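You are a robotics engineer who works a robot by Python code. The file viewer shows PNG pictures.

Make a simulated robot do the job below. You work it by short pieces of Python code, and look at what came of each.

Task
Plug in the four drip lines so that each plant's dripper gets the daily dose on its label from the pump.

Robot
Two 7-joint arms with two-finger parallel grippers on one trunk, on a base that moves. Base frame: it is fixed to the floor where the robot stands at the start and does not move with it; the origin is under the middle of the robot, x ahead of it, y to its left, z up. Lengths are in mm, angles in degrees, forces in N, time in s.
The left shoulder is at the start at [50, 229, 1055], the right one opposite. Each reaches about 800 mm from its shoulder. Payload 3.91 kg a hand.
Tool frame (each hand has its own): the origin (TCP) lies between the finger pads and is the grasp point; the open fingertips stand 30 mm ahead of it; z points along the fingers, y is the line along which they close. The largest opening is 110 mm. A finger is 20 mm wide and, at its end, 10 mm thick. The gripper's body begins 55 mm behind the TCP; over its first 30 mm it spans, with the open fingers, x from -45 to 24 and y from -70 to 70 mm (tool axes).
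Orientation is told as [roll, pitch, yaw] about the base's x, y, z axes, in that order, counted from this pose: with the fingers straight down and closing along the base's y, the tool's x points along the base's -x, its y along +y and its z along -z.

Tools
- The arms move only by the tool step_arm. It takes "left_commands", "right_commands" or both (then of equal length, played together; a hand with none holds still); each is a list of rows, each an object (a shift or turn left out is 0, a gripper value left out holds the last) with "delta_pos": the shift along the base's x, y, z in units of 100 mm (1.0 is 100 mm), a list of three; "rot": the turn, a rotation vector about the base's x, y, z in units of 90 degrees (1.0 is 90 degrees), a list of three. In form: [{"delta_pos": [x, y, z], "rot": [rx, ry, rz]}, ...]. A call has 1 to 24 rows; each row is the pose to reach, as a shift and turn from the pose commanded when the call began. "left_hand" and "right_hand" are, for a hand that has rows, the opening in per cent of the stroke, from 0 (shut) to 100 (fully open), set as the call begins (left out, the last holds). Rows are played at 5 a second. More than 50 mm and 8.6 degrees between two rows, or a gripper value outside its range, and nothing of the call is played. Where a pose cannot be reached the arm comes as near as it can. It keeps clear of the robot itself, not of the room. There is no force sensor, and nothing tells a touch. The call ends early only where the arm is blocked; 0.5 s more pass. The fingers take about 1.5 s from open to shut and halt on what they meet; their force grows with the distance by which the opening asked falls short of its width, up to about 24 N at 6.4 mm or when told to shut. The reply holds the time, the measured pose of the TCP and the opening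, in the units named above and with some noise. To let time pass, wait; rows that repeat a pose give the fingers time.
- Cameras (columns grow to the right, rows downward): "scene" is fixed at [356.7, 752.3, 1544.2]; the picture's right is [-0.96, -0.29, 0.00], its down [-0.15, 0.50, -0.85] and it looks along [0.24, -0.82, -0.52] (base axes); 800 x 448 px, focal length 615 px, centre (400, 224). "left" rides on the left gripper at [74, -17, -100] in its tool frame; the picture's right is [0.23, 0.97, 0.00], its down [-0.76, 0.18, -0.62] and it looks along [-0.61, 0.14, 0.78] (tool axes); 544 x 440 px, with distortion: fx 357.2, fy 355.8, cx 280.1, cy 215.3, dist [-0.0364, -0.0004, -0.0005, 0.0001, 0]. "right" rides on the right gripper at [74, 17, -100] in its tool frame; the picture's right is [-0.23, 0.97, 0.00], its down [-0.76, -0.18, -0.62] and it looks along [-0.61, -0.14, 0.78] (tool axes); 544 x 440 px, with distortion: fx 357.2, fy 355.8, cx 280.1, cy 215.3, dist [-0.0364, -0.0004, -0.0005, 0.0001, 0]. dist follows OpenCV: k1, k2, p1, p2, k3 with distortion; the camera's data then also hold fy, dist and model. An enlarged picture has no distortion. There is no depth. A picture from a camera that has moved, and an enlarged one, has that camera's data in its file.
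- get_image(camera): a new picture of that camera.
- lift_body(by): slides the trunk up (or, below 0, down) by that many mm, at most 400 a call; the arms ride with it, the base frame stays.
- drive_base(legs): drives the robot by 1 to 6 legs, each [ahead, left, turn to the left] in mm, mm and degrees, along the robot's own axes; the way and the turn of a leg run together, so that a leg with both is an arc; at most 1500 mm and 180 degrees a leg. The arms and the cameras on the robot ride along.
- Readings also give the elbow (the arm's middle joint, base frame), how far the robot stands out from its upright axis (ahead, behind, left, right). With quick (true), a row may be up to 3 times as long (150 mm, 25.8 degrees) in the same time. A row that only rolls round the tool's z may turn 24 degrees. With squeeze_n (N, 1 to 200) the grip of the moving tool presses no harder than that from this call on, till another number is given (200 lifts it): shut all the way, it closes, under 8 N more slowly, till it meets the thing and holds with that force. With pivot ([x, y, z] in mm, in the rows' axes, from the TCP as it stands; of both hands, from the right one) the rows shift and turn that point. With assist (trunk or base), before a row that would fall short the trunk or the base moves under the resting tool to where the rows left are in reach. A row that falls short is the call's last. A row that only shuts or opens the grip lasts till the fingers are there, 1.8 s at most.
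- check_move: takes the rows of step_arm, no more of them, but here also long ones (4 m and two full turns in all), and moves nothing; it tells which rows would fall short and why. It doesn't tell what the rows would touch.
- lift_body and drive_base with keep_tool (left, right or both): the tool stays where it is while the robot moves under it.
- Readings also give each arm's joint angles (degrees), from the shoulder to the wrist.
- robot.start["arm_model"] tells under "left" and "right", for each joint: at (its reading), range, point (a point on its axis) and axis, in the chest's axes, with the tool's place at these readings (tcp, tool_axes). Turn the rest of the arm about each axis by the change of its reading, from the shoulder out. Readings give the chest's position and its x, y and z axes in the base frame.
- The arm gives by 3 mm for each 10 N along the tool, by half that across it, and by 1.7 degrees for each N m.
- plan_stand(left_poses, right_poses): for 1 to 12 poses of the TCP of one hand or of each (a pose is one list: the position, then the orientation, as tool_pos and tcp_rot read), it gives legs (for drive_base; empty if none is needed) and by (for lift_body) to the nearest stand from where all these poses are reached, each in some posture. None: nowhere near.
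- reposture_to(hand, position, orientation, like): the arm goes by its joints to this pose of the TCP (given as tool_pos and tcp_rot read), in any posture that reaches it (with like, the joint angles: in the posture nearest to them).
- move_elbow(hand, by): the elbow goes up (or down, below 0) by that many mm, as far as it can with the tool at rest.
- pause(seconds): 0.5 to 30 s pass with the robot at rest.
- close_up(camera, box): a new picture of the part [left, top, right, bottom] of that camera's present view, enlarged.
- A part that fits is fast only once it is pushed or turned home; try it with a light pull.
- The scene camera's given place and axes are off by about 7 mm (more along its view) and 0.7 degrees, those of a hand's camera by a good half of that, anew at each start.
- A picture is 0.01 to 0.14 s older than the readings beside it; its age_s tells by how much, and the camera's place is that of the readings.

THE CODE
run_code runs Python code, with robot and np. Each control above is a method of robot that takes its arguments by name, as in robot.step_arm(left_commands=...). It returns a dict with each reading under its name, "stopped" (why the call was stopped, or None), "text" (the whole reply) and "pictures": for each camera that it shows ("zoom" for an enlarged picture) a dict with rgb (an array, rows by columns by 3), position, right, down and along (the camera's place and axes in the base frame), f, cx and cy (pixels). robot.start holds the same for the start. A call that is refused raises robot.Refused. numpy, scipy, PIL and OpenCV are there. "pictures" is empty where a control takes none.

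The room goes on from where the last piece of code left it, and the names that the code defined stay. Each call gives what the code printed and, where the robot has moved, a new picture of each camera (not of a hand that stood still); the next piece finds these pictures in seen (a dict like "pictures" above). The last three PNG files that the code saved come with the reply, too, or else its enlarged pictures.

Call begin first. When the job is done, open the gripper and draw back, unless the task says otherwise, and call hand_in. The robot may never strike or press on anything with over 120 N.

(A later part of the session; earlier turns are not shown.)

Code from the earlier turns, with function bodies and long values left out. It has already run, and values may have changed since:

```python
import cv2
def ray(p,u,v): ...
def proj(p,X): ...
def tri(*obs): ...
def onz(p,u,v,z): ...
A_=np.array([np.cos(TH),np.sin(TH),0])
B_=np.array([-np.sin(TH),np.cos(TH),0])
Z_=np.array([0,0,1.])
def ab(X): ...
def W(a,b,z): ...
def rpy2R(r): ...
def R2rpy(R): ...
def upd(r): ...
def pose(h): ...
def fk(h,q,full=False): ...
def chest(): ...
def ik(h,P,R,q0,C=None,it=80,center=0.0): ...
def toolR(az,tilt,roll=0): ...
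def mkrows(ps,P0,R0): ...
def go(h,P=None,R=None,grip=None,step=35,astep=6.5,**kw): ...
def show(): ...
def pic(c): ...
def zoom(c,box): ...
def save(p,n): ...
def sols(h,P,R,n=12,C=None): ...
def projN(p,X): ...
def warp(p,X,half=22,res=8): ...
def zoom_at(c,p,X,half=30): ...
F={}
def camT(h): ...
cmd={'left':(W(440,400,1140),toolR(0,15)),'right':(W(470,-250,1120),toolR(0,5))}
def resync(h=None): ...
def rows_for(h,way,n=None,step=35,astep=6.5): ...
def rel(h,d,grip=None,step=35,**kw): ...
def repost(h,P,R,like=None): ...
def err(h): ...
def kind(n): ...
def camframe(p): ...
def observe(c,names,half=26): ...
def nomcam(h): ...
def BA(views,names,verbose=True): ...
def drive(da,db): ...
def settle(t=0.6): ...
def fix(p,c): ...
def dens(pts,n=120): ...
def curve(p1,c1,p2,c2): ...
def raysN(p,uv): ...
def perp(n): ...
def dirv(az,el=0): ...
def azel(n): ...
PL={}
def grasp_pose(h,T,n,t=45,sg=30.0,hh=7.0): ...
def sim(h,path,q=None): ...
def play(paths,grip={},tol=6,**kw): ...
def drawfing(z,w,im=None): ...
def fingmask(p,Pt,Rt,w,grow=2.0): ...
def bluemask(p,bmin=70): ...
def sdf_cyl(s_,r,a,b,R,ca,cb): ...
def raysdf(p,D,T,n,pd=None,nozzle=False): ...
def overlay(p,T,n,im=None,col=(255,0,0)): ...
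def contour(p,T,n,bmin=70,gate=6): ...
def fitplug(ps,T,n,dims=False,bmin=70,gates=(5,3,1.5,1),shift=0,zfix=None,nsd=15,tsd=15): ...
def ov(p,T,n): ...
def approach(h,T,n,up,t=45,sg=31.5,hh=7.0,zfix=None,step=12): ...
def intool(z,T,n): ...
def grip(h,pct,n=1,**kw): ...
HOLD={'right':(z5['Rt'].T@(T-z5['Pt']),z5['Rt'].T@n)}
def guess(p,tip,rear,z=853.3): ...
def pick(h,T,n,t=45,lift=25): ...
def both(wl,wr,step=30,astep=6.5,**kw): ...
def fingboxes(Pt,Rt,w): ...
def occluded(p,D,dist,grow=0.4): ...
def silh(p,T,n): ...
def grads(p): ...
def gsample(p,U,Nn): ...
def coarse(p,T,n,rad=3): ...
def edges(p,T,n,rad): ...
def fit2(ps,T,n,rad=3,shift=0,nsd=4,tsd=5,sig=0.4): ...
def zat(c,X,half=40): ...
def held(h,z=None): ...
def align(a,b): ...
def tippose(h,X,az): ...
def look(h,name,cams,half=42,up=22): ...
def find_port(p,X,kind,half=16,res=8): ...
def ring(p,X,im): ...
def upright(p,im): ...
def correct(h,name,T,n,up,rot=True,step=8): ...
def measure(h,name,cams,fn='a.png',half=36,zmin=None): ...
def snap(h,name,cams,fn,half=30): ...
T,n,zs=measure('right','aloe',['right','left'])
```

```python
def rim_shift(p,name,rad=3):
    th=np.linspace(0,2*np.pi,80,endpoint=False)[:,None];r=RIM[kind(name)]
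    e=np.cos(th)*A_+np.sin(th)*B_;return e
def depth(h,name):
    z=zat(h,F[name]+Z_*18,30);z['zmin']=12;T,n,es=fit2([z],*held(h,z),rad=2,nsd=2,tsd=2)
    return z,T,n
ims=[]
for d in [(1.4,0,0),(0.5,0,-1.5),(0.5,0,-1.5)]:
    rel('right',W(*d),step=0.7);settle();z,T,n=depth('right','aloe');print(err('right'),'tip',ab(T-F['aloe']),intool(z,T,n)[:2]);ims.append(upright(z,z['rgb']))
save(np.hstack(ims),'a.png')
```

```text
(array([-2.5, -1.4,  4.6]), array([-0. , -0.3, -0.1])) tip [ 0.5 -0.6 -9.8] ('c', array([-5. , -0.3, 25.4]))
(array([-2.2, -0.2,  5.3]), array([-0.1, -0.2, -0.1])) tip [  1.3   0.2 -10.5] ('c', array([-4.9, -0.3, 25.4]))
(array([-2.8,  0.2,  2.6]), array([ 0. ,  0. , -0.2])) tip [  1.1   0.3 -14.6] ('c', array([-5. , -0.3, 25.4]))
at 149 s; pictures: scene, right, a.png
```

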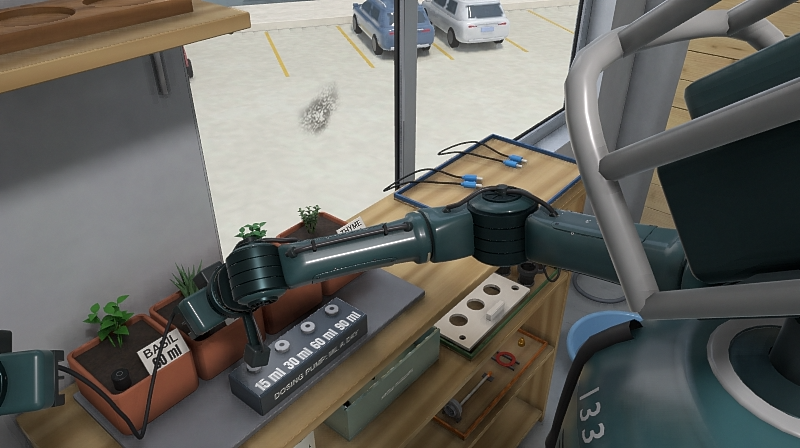

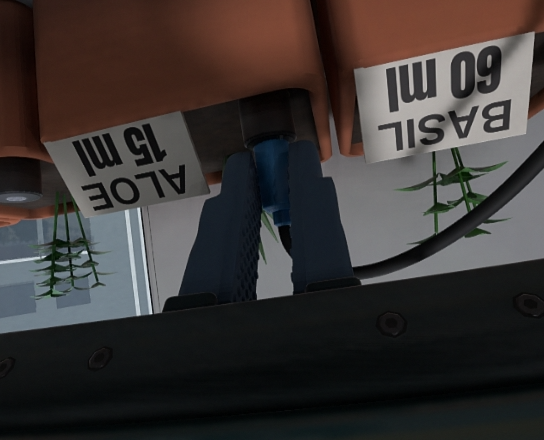

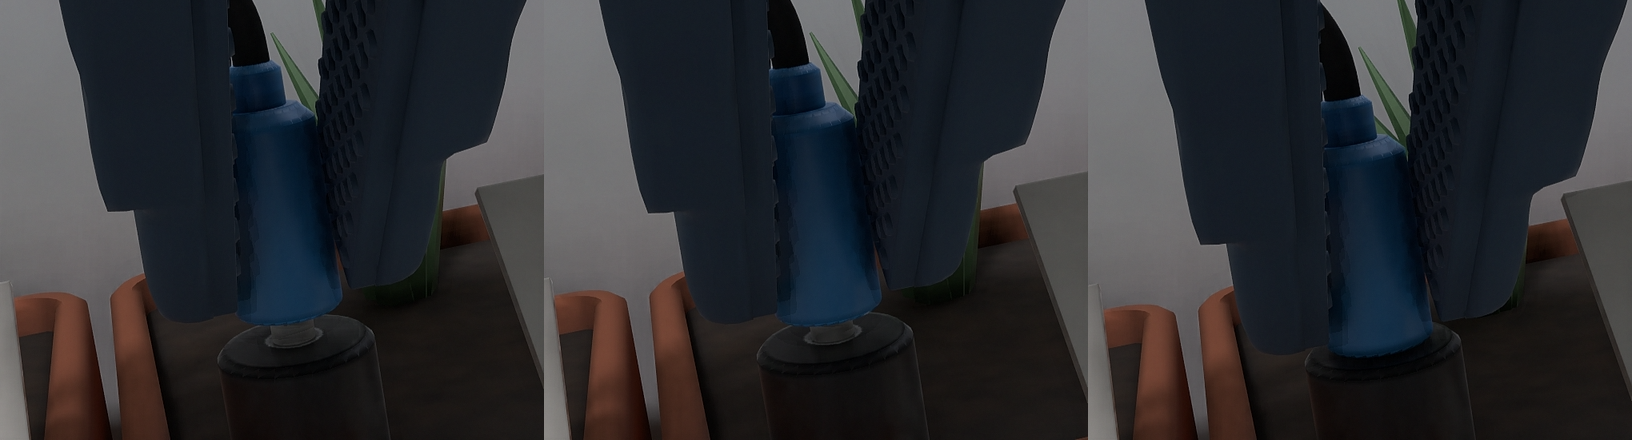

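```python
ims=[]
for d in [(-2.2,0,2.6),(-0.6,0,2.0),(0.6,0,-2.0)]:
    rel('right',W(*d),step=1);settle();z,T,n=depth('right','aloe');print(err('right'),'tip',ab(T-F['aloe']),intool(z,T,n)[:2]);ims.append(upright(z,z['rgb']))
def bright(im,g=0.65): return (255*(im/255.)**g).astype(np.uint8)
save(bright(np.hstack(ims)),'a.png')
```

```text
(array([-0.7,  0. , -0.1]), array([ 0.2, -0. , -0.1])) tip [  1.2  -0.  -14.8] ('c', array([-5. , -0.3, 25.4]))
(array([ 0., -0., -2.]), array([0.3, 0.1, 0. ])) tip [  0.9   0.2 -14.4] ('c', array([-5. , -0.3, 25.4]))
(array([-0.5,  0.1,  0. ]), array([ 0.1,  0.2, -0.2])) tip [  1.    0.1 -14.4] ('c', array([-5. , -0.3, 25.4]))
at 153 s; pictures: scene, a.png
```

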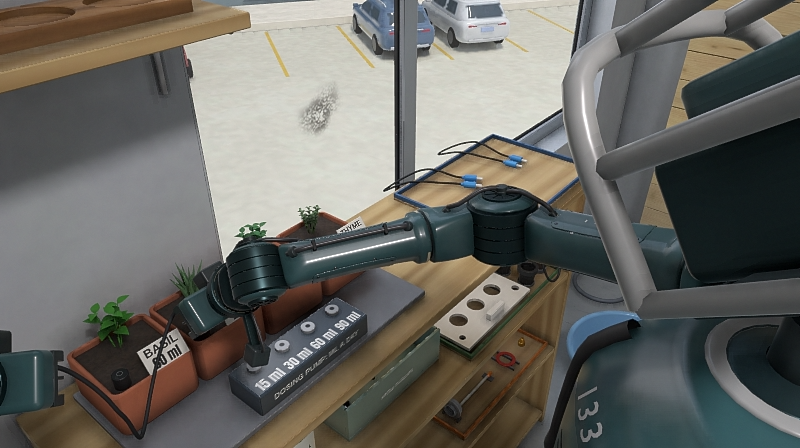

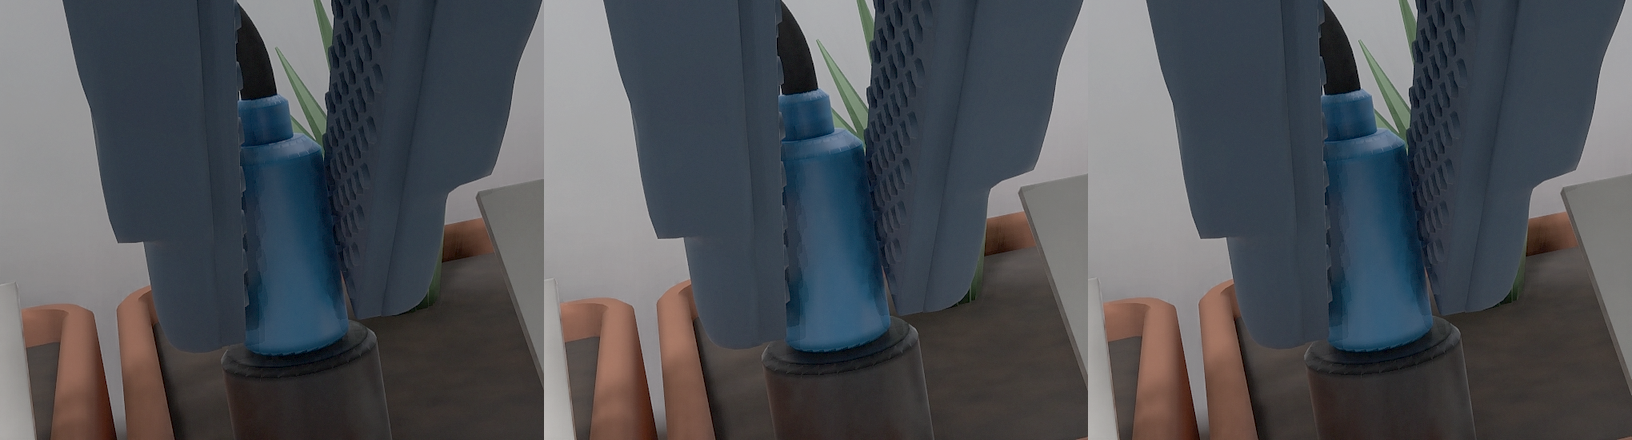

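```python
def release(h,az=0,back=45):
    grip(h,21,2);settle();d=dirv(az)
    play({h:rows_for(h,[(cmd[h][0]-d*25+Z_*3,None),(cmd[h][0]-d*back+Z_*25,None)],step=8)});HOLD.pop(h,None)
release('right')
go('right',W(560,400,1030),toolR(15,45),grip=100)
go('right',W(545,300,1000),toolR(60,30));settle()
save(pic('scene'),'a.png')
play({'left':rows_for('left',[tippose('left',W(570,600,1020),-25),tippose('left',F['p15']+W(-10,10,70),-10)],step=15,astep=4)});settle(1);show()
```

```text
left ab [ 565.7  484.  1012.7] rpy [-0.2, -45.5, -32.9] w 13.5 q [91.6, 19.8, -95.6, 96.9, 46.6, -69.7, 77.2] elbow [ 345.5  795.6 1171.4]
right ab [546.3 299.9 999.8] rpy [0.2, -30.0, 36.7] w 110.2 q [85.3, 49.5, -84.0, 92.3, 96.7, -63.9, -19.1] elbow [ 264.5   31.5 1148.9]
chest [  -3.4  480.  1167.6] base [181.0, 442.8, -22.6] t 165.6
at 166 s; pictures: scene, right, left, a.png
```

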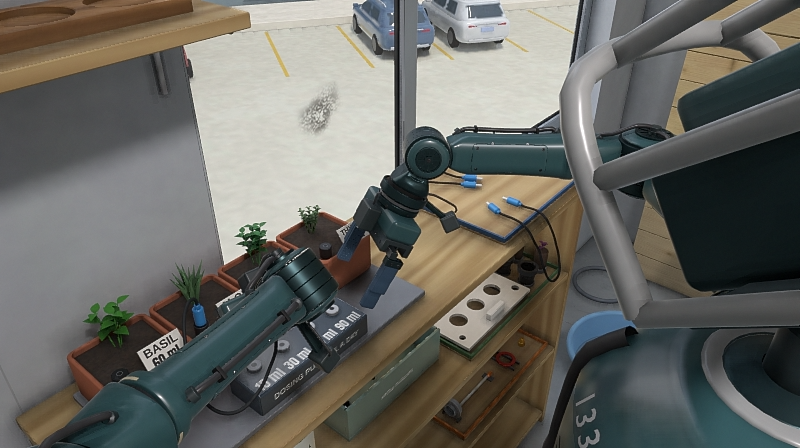

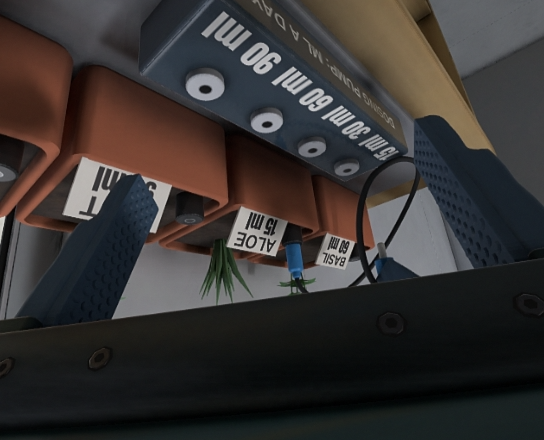

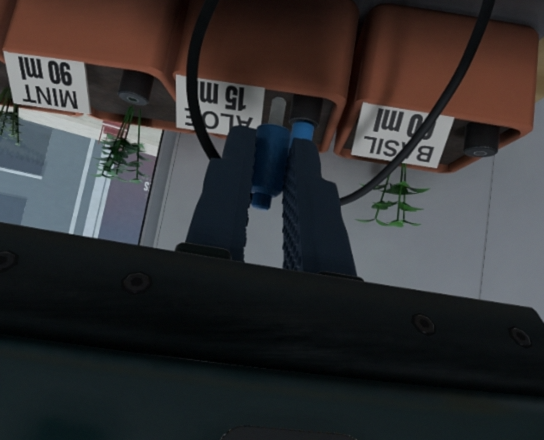

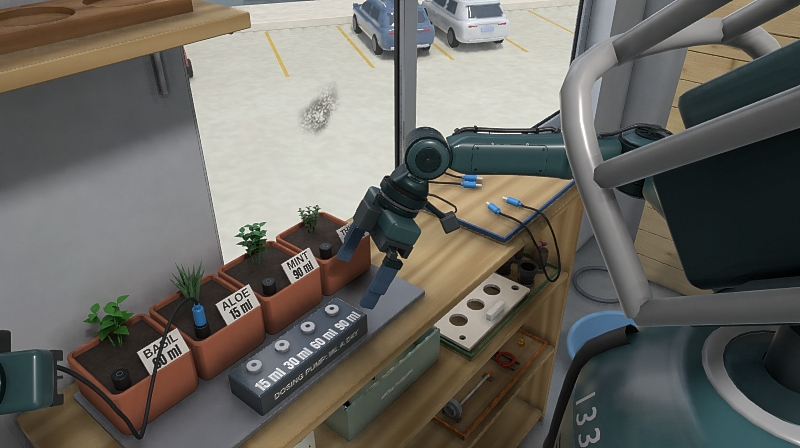

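```python
z=zat('right',F['p15']+Z_*20,75);save(bright(cv2.rotate(z['rgb'],cv2.ROTATE_180)),'a.png')
z=zat('scene',F['p15']+W(0,50,20),110);save(z,'b.png')
```

```text
at 166 s; pictures: a.png, b.png
```

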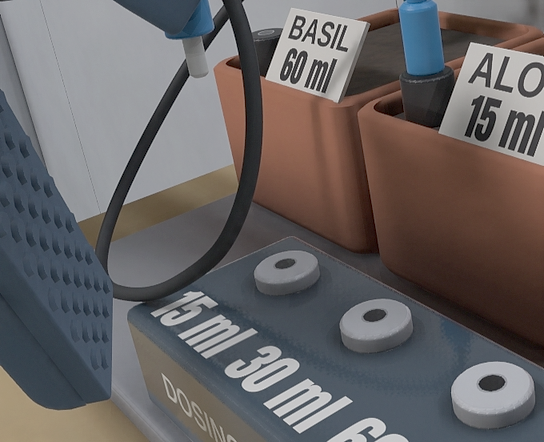

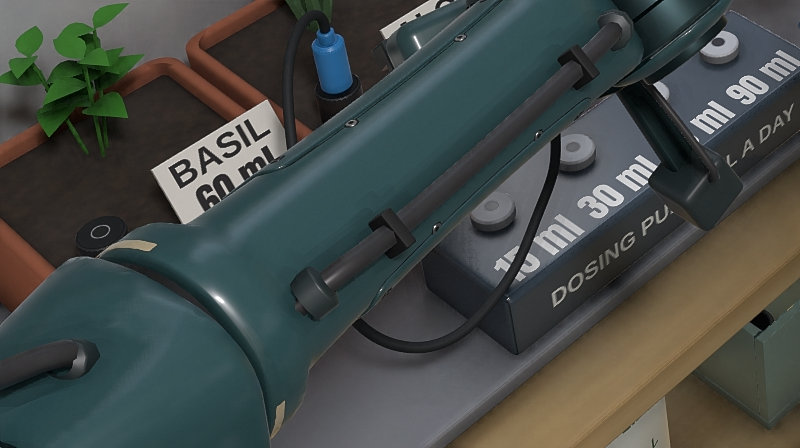

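```python
go('right',W(500,190,1020),toolR(60,35))
play({'left':rows_for('left',[(W(540,450,1090),toolR(-10,40)),(W(520,400,1080),toolR(-35,10))],step=15,astep=4)});settle(1)
save(bright(cv2.rotate(pic('right')['rgb'],cv2.ROTATE_180)),'a.png')
go('left',W(530,420,1080),toolR(-35,45),step=15,astep=4);settle(1);show()
save(bright(cv2.rotate(pic('right')['rgb'],cv2.ROTATE_180)),'b.png')
```

```text
left ab [ 529.1  419.3 1080.2] rpy [-0.5, -45.2, -57.6] w 13.5 q [92.7, 18.2, -84.5, 97.7, 60.1, -64.5, 50.9] elbow [ 347.8  786.8 1185.6]
right ab [ 502.1  189.4 1020.8] rpy [0.2, -35.0, 36.9] w 110.2 q [81.2, 69.2, -77.6, 98.5, 106.8, -65.0, -34.5] elbow [ 175.   -31.3 1152.3]
chest [  -3.4  479.5 1167.2] base [181.0, 442.8, -22.6] t 174.8
at 175 s; pictures: scene, right, left, a.png, b.png
```

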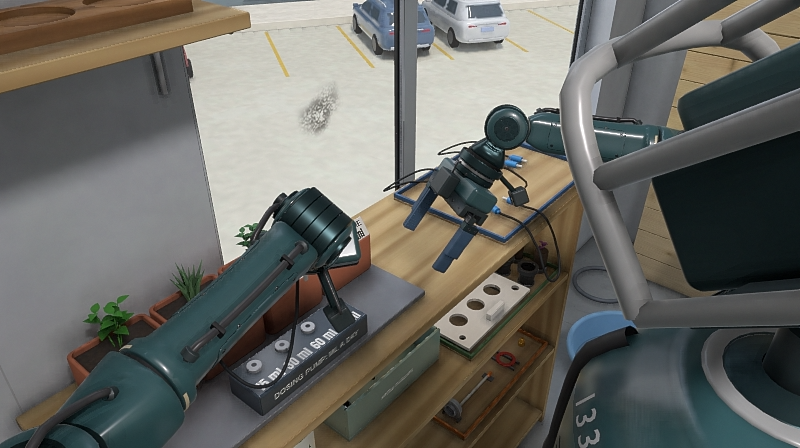

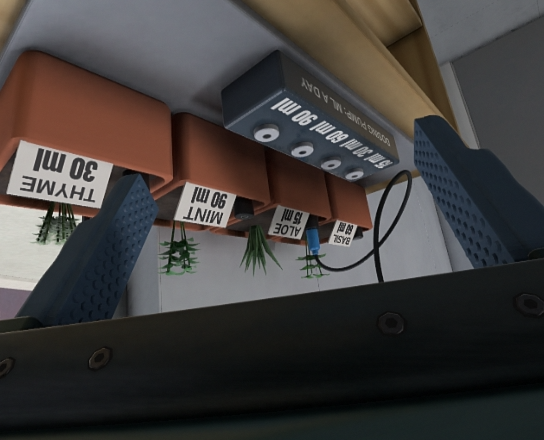

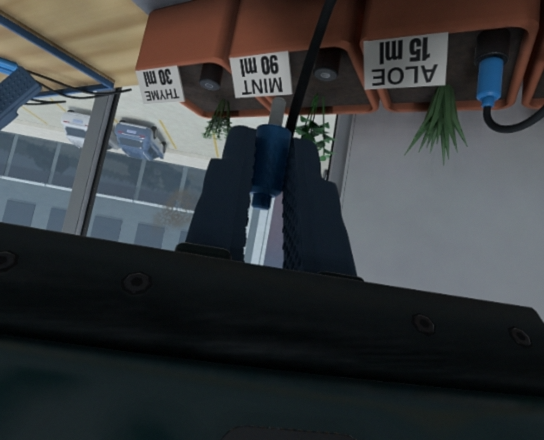

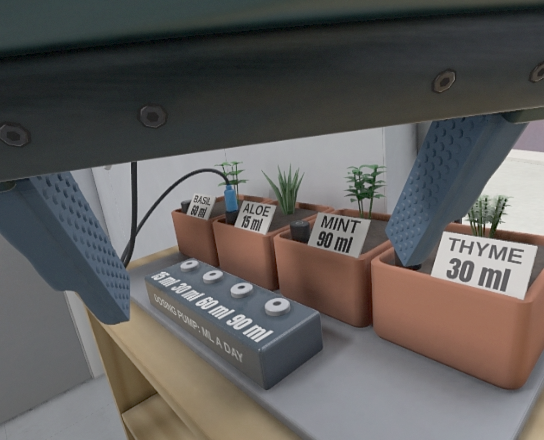

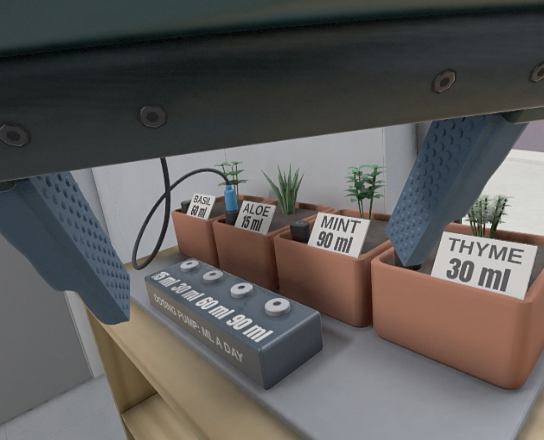

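```python
play({'left':rows_for('left',[tippose('left',W(570,560,1030),-20),tippose('left',W(575,590,950),-5)],step=12,astep=3)});settle()
save(bright(cv2.rotate(pic('right')['rgb'],cv2.ROTATE_180)),'a.png')
play({'left':rows_for('left',[tippose('left',F['p15']+W(-5,0,35),0)],step=10,astep=3)})
go('right',W(540,290,990),toolR(60,30));settle()
T,n,zs=measure('left','p15',['left','right'],'b.png')
```

```text
left port q 0.98 shift [0.2 0.1 0.4]
   right port q 0.99 shift [-1.4  0.5 -0.3]
tip-port [-6.  -2.3 35.1] lean a,b deg [0.5 0.2] [(98, 0.11), (99, 0.1)] ('c', array([-4.8, -0.4, 24.6]), 'tip', array([17.4, -0.2, 46.9]), 'ang xz', 44.9, 'y', 0.4)
at 185 s; pictures: scene, right, left, a.png, b.png
```

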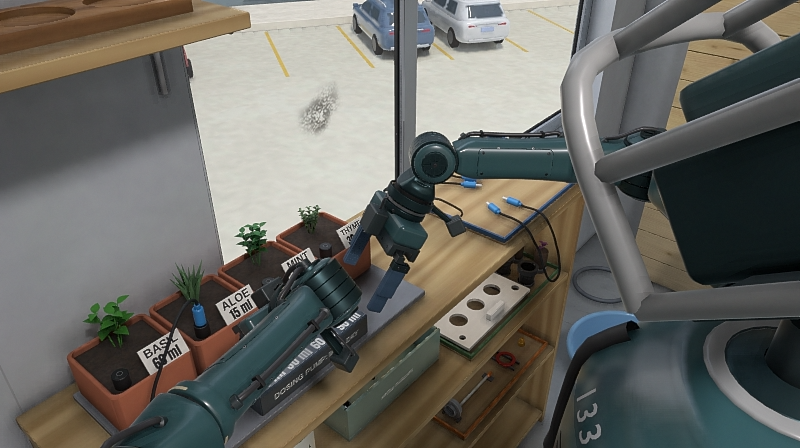

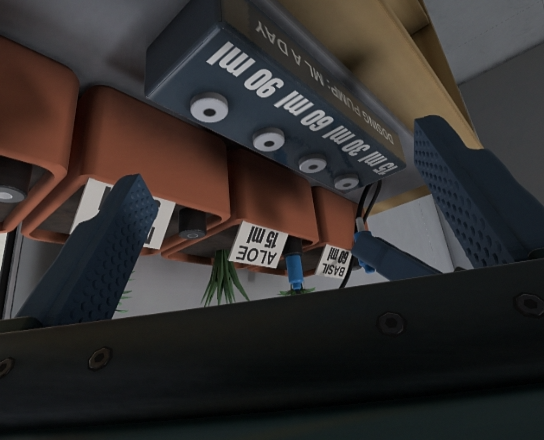

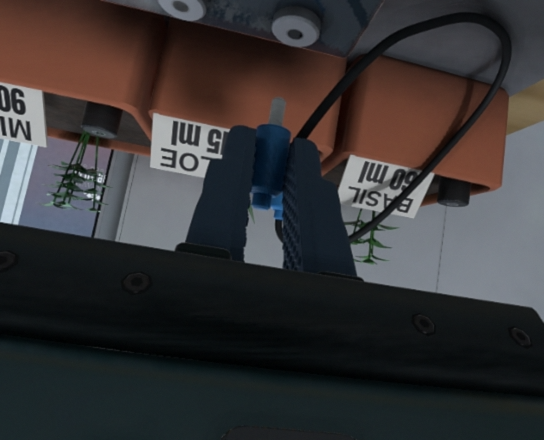

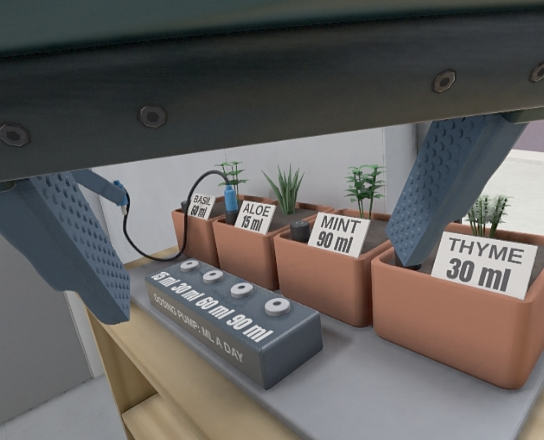

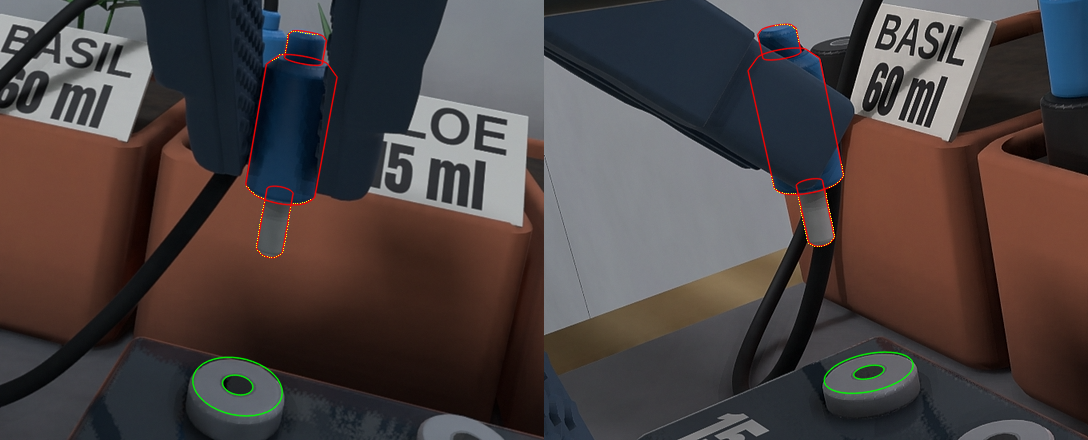

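```python
correct('left','p15',T,n,5)
T,n,zs=measure('left','p15',['left','right'],'a.png')
HOLD['left']=(zs[0]['Rt'].T@(T-zs[0]['Pt']),zs[0]['Rt'].T@n)
def enter(h,name,T,n,cams):
    d=F[name]-T;d[2]=0
    if np.linalg.norm(d)>2.5:print('too far off');return
    rel(h,d);settle(0.5)
    rel(h,[0,0,F[name][2]-T[2]-5],step=2);settle();z,T2,n2=depth(h,name);print(err(h),'tip',ab(T2-F[name]))
    zs=[zat(c,F[name]+Z_*14,26) for c in cams];save(bright(np.hstack([upright(p,p['rgb']) for p in zs])),'b.png')
enter('left','p15',T,n,['left','right'])
```

```text
left port q 0.89 shift [ 0.5 -0.3  0.9]
   right port q 0.92 shift [-1.2  0.4 -0.3]
tip-port [-1.1  0.7  5.8] lean a,b deg [-0.8 -0.2] [(95, 0.08), (94, 0.07)] ('c', array([-4.9, -0.2, 24.2]), 'tip', array([17.6, -0.2, 46.3]), 'ang xz', 45.5, 'y', -0.0)
(array([ 0.1, -1.8,  0.6]), array([ 0.1,  0.2, -0.2])) tip [-0.3 -1.1 -4.9]
at 189 s; pictures: scene, left, a.png, b.png
```

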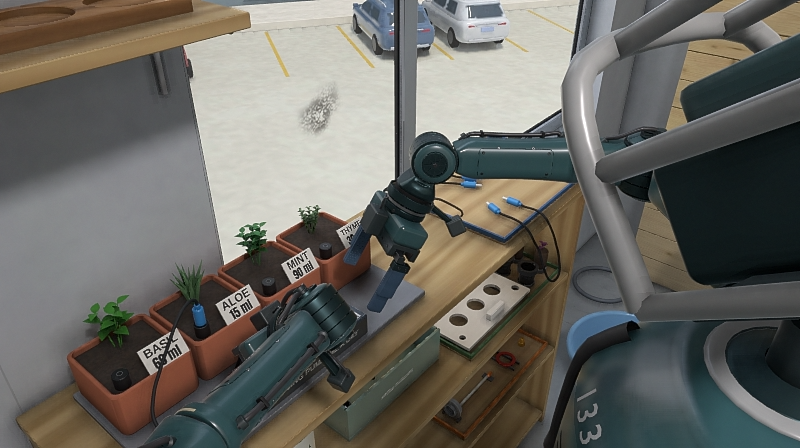

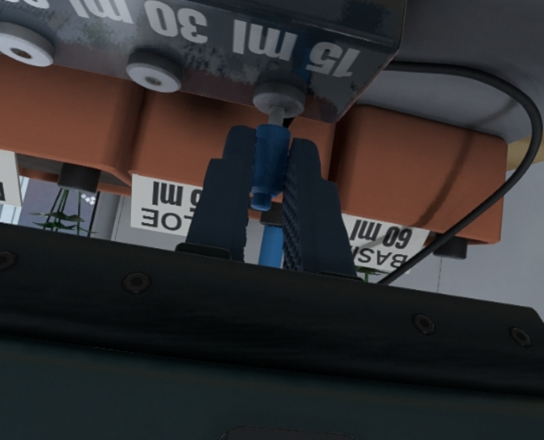

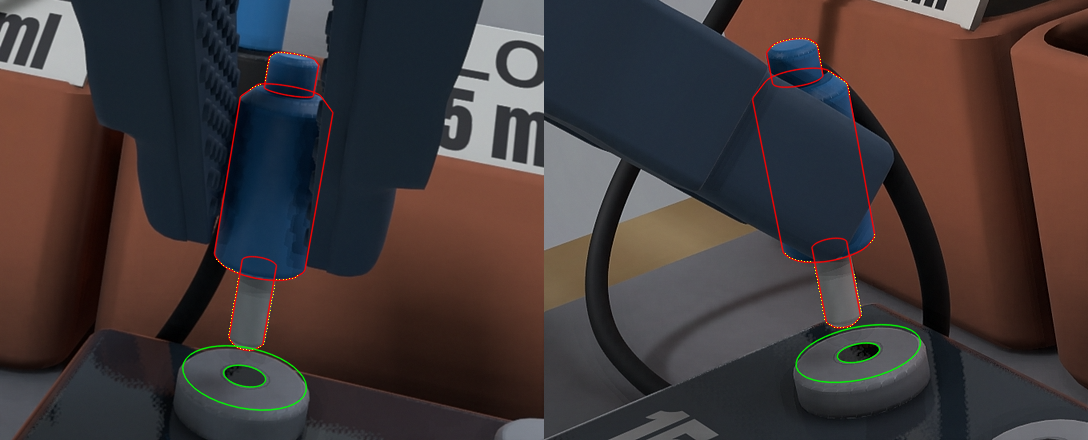

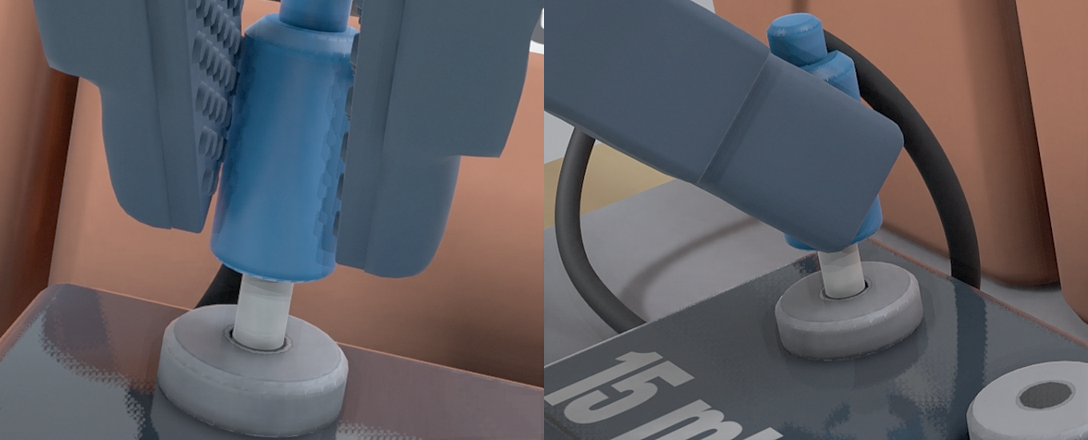

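```python
def seat(h,name,cams,az=0,cur=-5):
    f=dirv(az);rel(h,Z_*(-9.7-cur),step=1.5);P0=cmd[h][0].copy();over=0;ok=False
    z,T,n=depth(h,name);print('at catch',ab(T-F[name]))
    for over in(4,5.5,7,8,9,10):
        go(h,P0-Z_*over+f*over*0.3,step=1.0,tol=14);settle();z,T,n=depth(h,name);print(over,err(h)[0],'tip',ab(T-F[name]),intool(z,T,n)[1])
        if T[2]-F[name][2]<-12.9:ok=True;break
    ims=[upright(z,z['rgb'])]
    if ok:
        go(h,P0-Z_*4.4,step=1,tol=14);settle();z,T,n=depth(h,name);print('eased',err(h)[0],'tip',ab(T-F[name]))
        rel(h,Z_*2.2-f*0.6,step=1,tol=14);settle();z,T,n=depth(h,name);print('pull',err(h)[0],'tip',ab(T-F[name]));ims.append(upright(z,z['rgb']))
        for c in cams[1:]:p=zat(c,F[name]+Z_*14,26);ims.append(upright(p,p['rgb']))
        go(h,P0-Z_*4.4,step=1,tol=14)
    else: go(h,P0,step=1,tol=14)
    save(bright(np.hstack(ims)),'c.png');return ok
print(seat('left','p15',['left','right']))
```

```text
at catch [-1.3 -1.5 -8.1]
4 [-3.  -0.7  5. ] tip [-1.4 -0.4 -9. ] [-4.7 -0.4 24.1]
5.5 [-3.   0.   7.1] tip [-1.   0.5 -9.6] [-4.7 -0.4 24. ]
7 [-3.  -1.9  4.4] tip [ -0.8  -0.8 -13. ] [-4.7 -0.4 24.1]
eased [-0.9 -1.9  1.7] tip [ -0.9  -0.8 -13.2]
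pull [-0.2 -1.9 -0.4] tip [ -0.8  -0.5 -13.6]
True
at 199 s; pictures: scene, left, c.png
```

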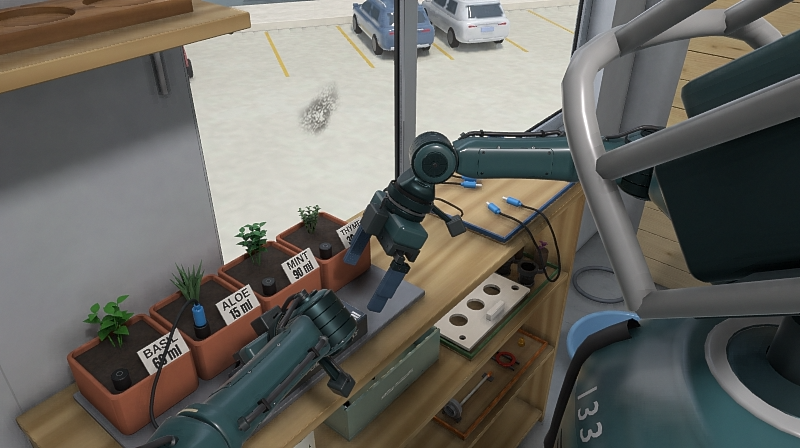

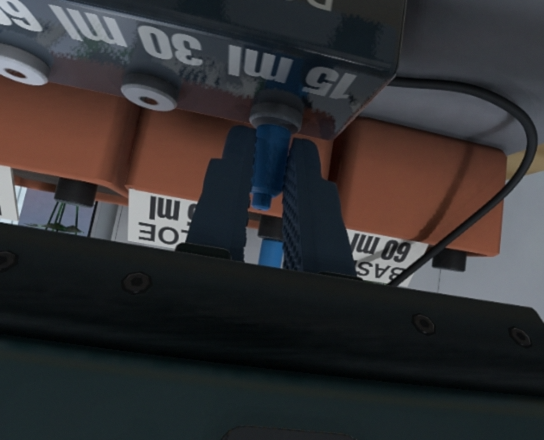

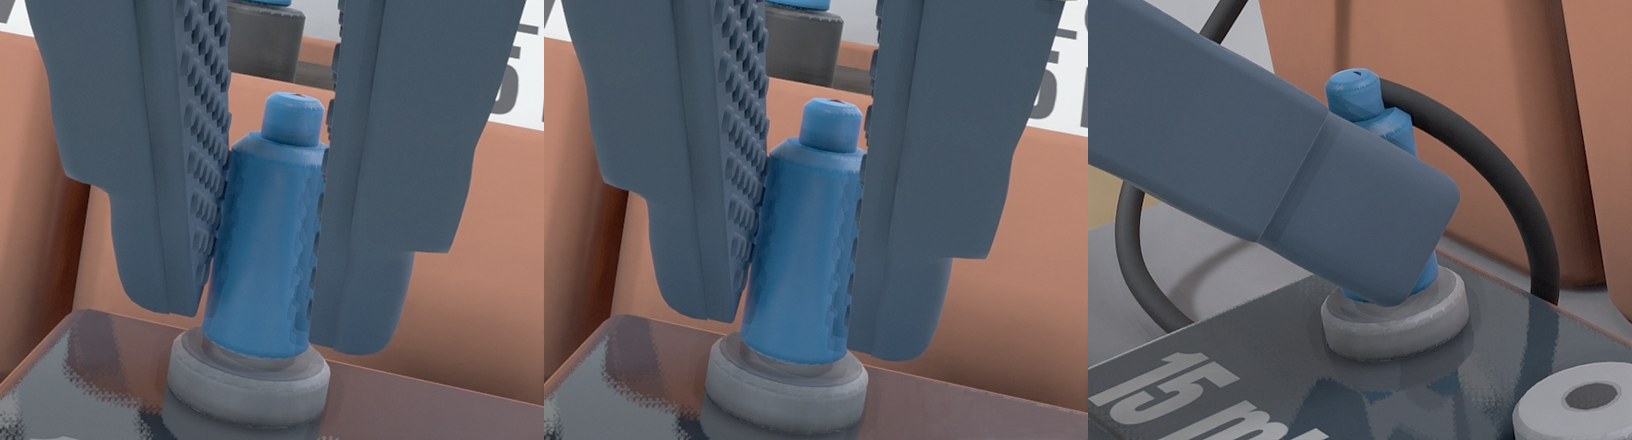

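```python
release('left')
go('left',W(500,580,1070),toolR(0,45),step=25)
go('right',W(520,350,1060),toolR(0,45),grip=20);settle()
save(zoom('scene',[60,230,330,440]),'a.png')
both([(W(540,620,1060),toolR(-10,45,90)),(W(540,620,1060),toolR(-20,45,180))],[(W(540,360,1050),toolR(-10,45,-90)),(W(540,380,1030),toolR(-20,45,-180))])
drive(0,-640);show()
```

```text
left ab [ 539.5    1.3 1061.5] rpy [-0.2, 45.2, 138.4] w 23.4 q [116.7, 44.2, -117.7, 113.0, 63.6, -46.9, -116.6] elbow [ 250.8  288.1 1267.6]
right ab [ 546.9 -237.9 1029.7] rpy [-0.2, 44.9, 138.2] w 22.3 q [111.5, 20.7, -116.3, 104.2, 60.6, -78.7, -70.3] elbow [ 336.6 -460.5 1269.5]
chest [   1.6 -152.5 1169.5] base [-59.5, -138.4, -21.5] t 220.3
at 220 s; pictures: scene, right, left, a.png
```

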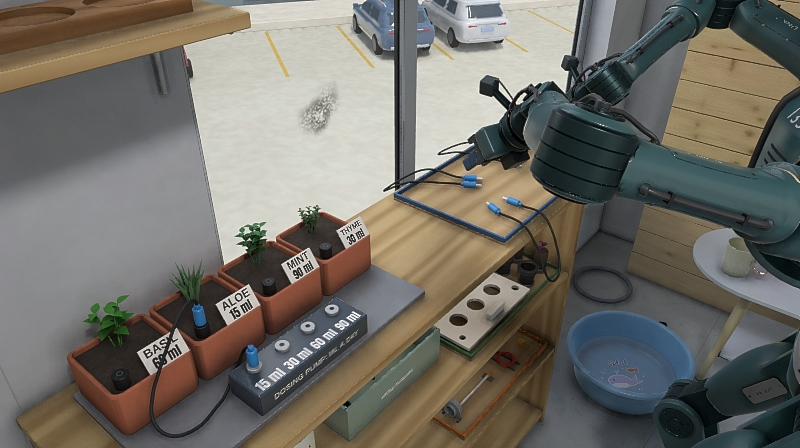

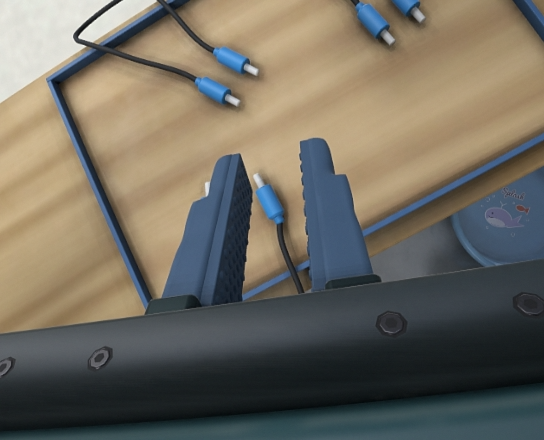

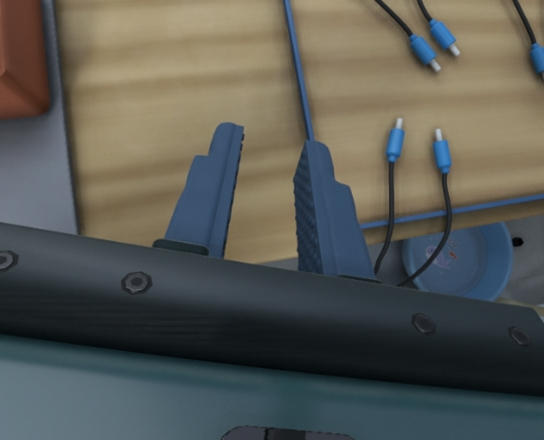

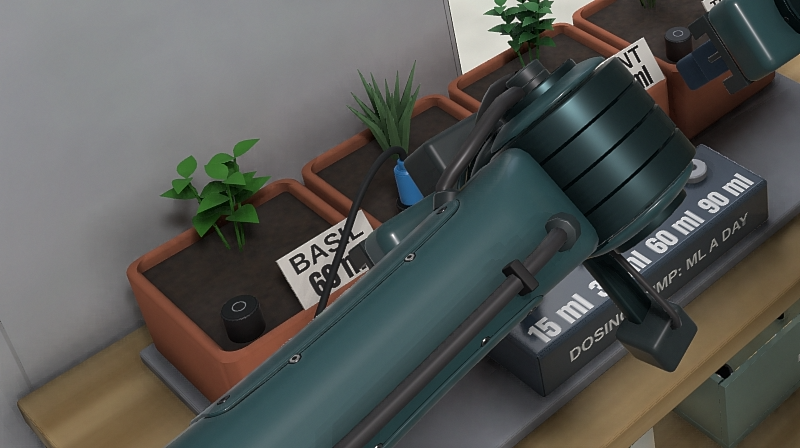

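```python
def locate(T,n,cams,fn='b.png'):
    zs=[zat(c,T-n*25,36) for c in cams]
    T,n,e,_=fitplug(zs,T,n,shift=0.7);print('located',ab(T),azel(n),e,[ab(p['E']) for p in zs])
    save(np.hstack([ov(p,T,n)[:440] for p in zs]),fn);return T,n
pl=fix(seen['left'],'left')
PL['A1']=locate(*guess(pl,(400,118),(392,162)),['left','scene'],'c.png')
PL['A2']=locate(*guess(pl,(438,129),(445,174)),['left','right','scene'])
T,n=PL['A2'];P,R=grasp_pose('right',T,n)
go('left',W(540,40,1060),None)
go('right',P+Z_*35,R,step=25);settle()
T,n=pick('right',T,n);show()
```

```text
located [ 628.5 -180.7  853.2] (-23.4, -1.2) 0.06 [array([ 0.1,  0.3, -0.1]), array([-0.2, -1.1,  0.6])]
located [ 615.1 -221.1  853.3] (-0.5, 0.1) 0.06 [array([-1.1, -0.1, -0.4]), array([1.4, 0.6, 0.3]), array([-1.3, -1.8,  0.6])]
plug [ 615.9 -220.7  850.9] (-0.2, -1.3) 0.05 319 move [  0.3   0.6 -29.9]
plug [ 616.  -221.   852.2] (-0.2, -0.8) 0.04 339 move [-1.4 -0.  -5.8]
('c', array([-5.6,  0.4, 25.1]), 'tip', array([16.6,  0.4, 47.4]), 'ang xz', 44.9, 'y', 0.0) 0.05 (array([ 1.5, -0.2,  0.5]), array([-0.2, -0. , -0.1]))
('c', array([-5.4, -0.3, 25.8]), 'tip', array([16.4, -0.2, 48.6]), 'ang xz', 43.8, 'y', 0.2) 0.05 13.4
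left ab [ 541.2   40.6 1060.4] rpy [-0.2, 45.2, 138.4] w 23.4 q [117.3, 50.5, -119.1, 113.2, 65.8, -44.6, -123.8] elbow [ 231.3  310.2 1259. ]
right ab [ 568.1 -221.8  898.2] rpy [0.4, 44.9, 156.8] w 13.4 q [96.7, 19.8, -124.5, 97.5, 39.4, -59.0, -73.6] elbow [ 355.  -461.3 1196.8]
chest [   1.  -152.5 1169.7] base [-59.5, -138.4, -21.5] t 229.8
at 230 s; pictures: scene, right, left, c.png, b.png, a.png
```

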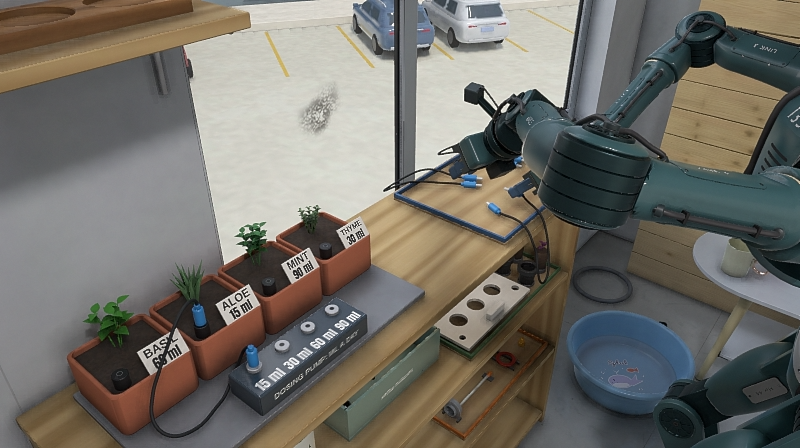

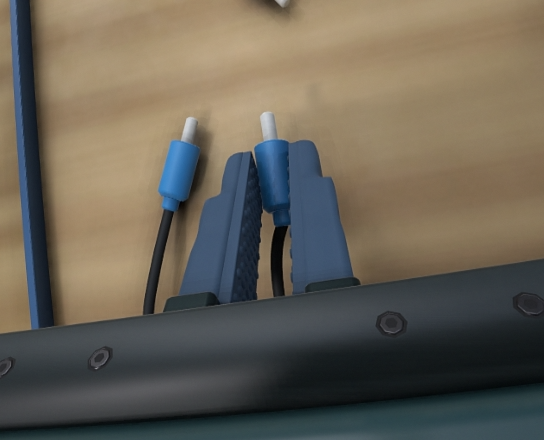

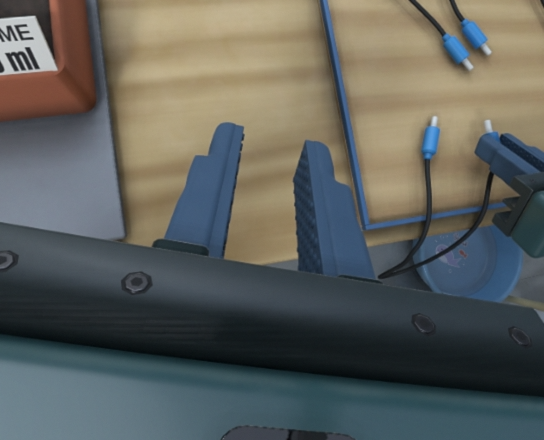

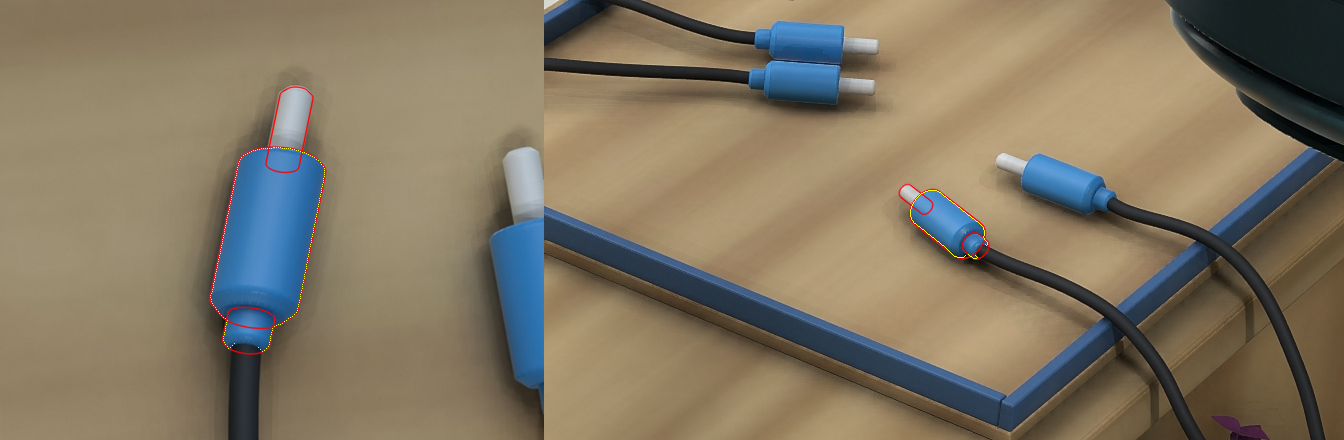

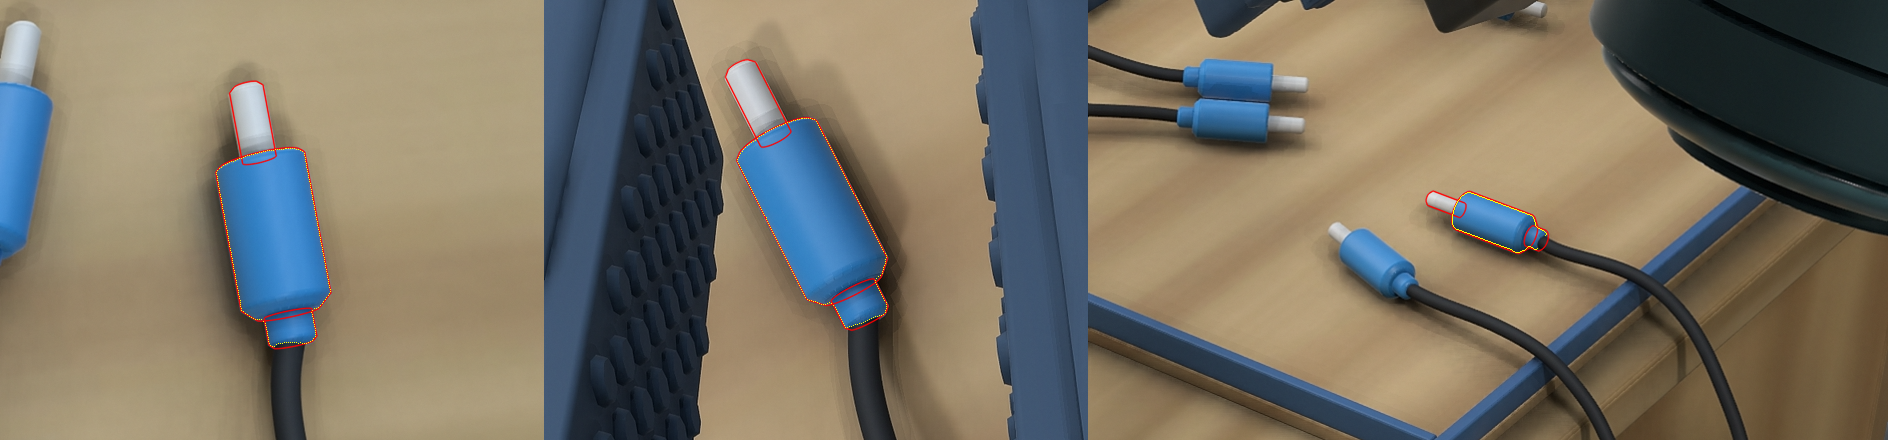

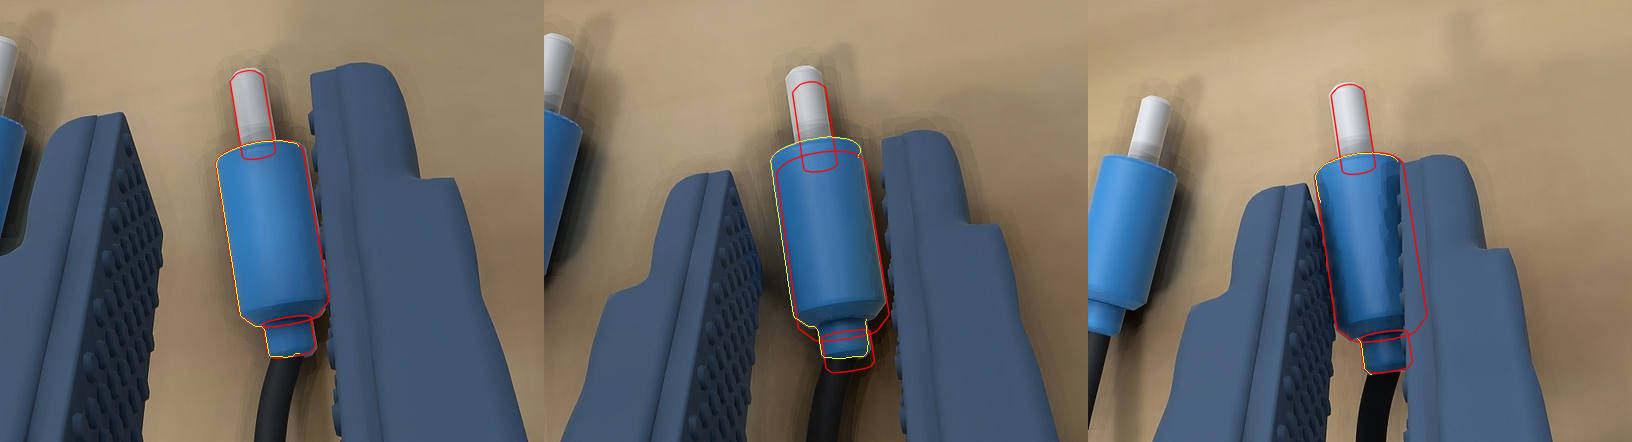

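```python
go('right',W(600,-360,935),toolR(5,45,-180),step=15,astep=4)
go('left',W(560,-90,1000),toolR(-23,45,180),step=25);settle()
T,n=locate(*PL['A1'],['left','right'])
P,R=grasp_pose('left',T,n);print(ab(P),ab(cmd['right'][0]))
```

```text
located [ 632.2 -177.6  866.5] (-13.2, 1.0) 0.29 [array([0., 0., 0.]), array([ 0., -0.,  0.])]
[ 589.2 -167.5  887.2] [ 600. -360.  935.]
at 234 s; pictures: scene, right, left, b.png
```

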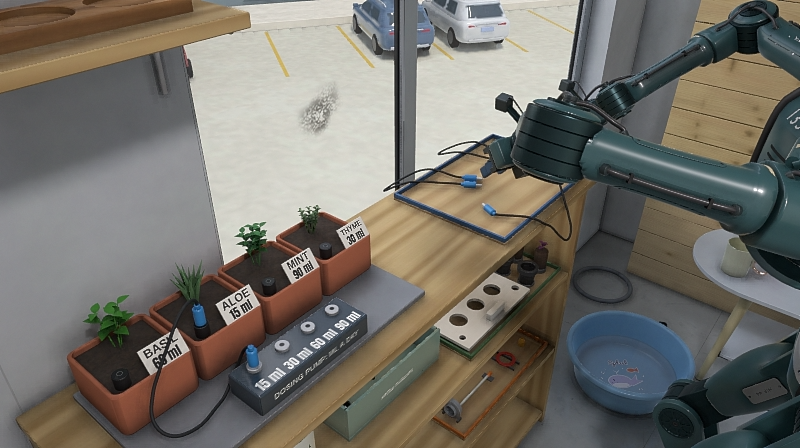

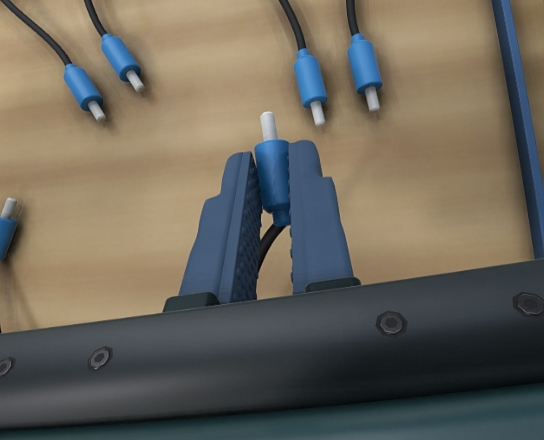

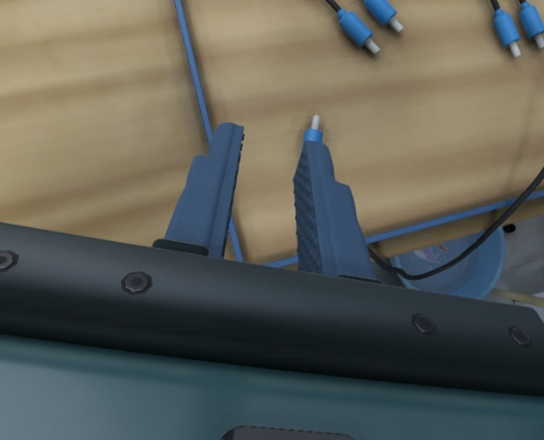

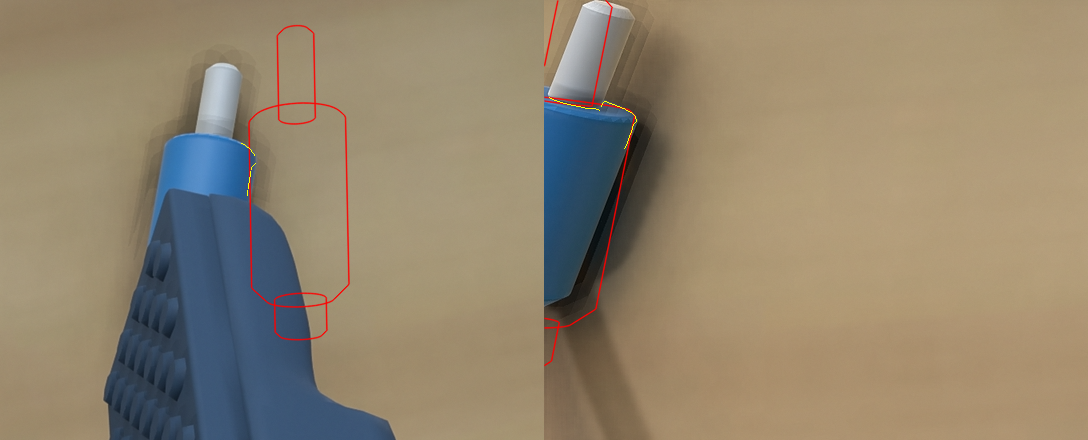

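```python
go('left',W(580,-130,980),None);settle()
pl=fix(pic('left'),'left');tip=onz(fix(seen['left'],'left'),316,115,853.3);print(ab(tip))
T,n=locate(tip,dirv(-24),['left','scene'])
P,R=grasp_pose('left',T,n);print(ab(P))
```

```text
[ 632.9 -169.3  853.3]
located [ 632.3 -169.4  853.4] (-24.0, -0.4) 0.08 [array([ 0. ,  0.4, -0.2]), array([-0.2, -1.6,  0.7])]
[ 592.  -151.5  874.9]
at 236 s; pictures: scene, left, b.png
```

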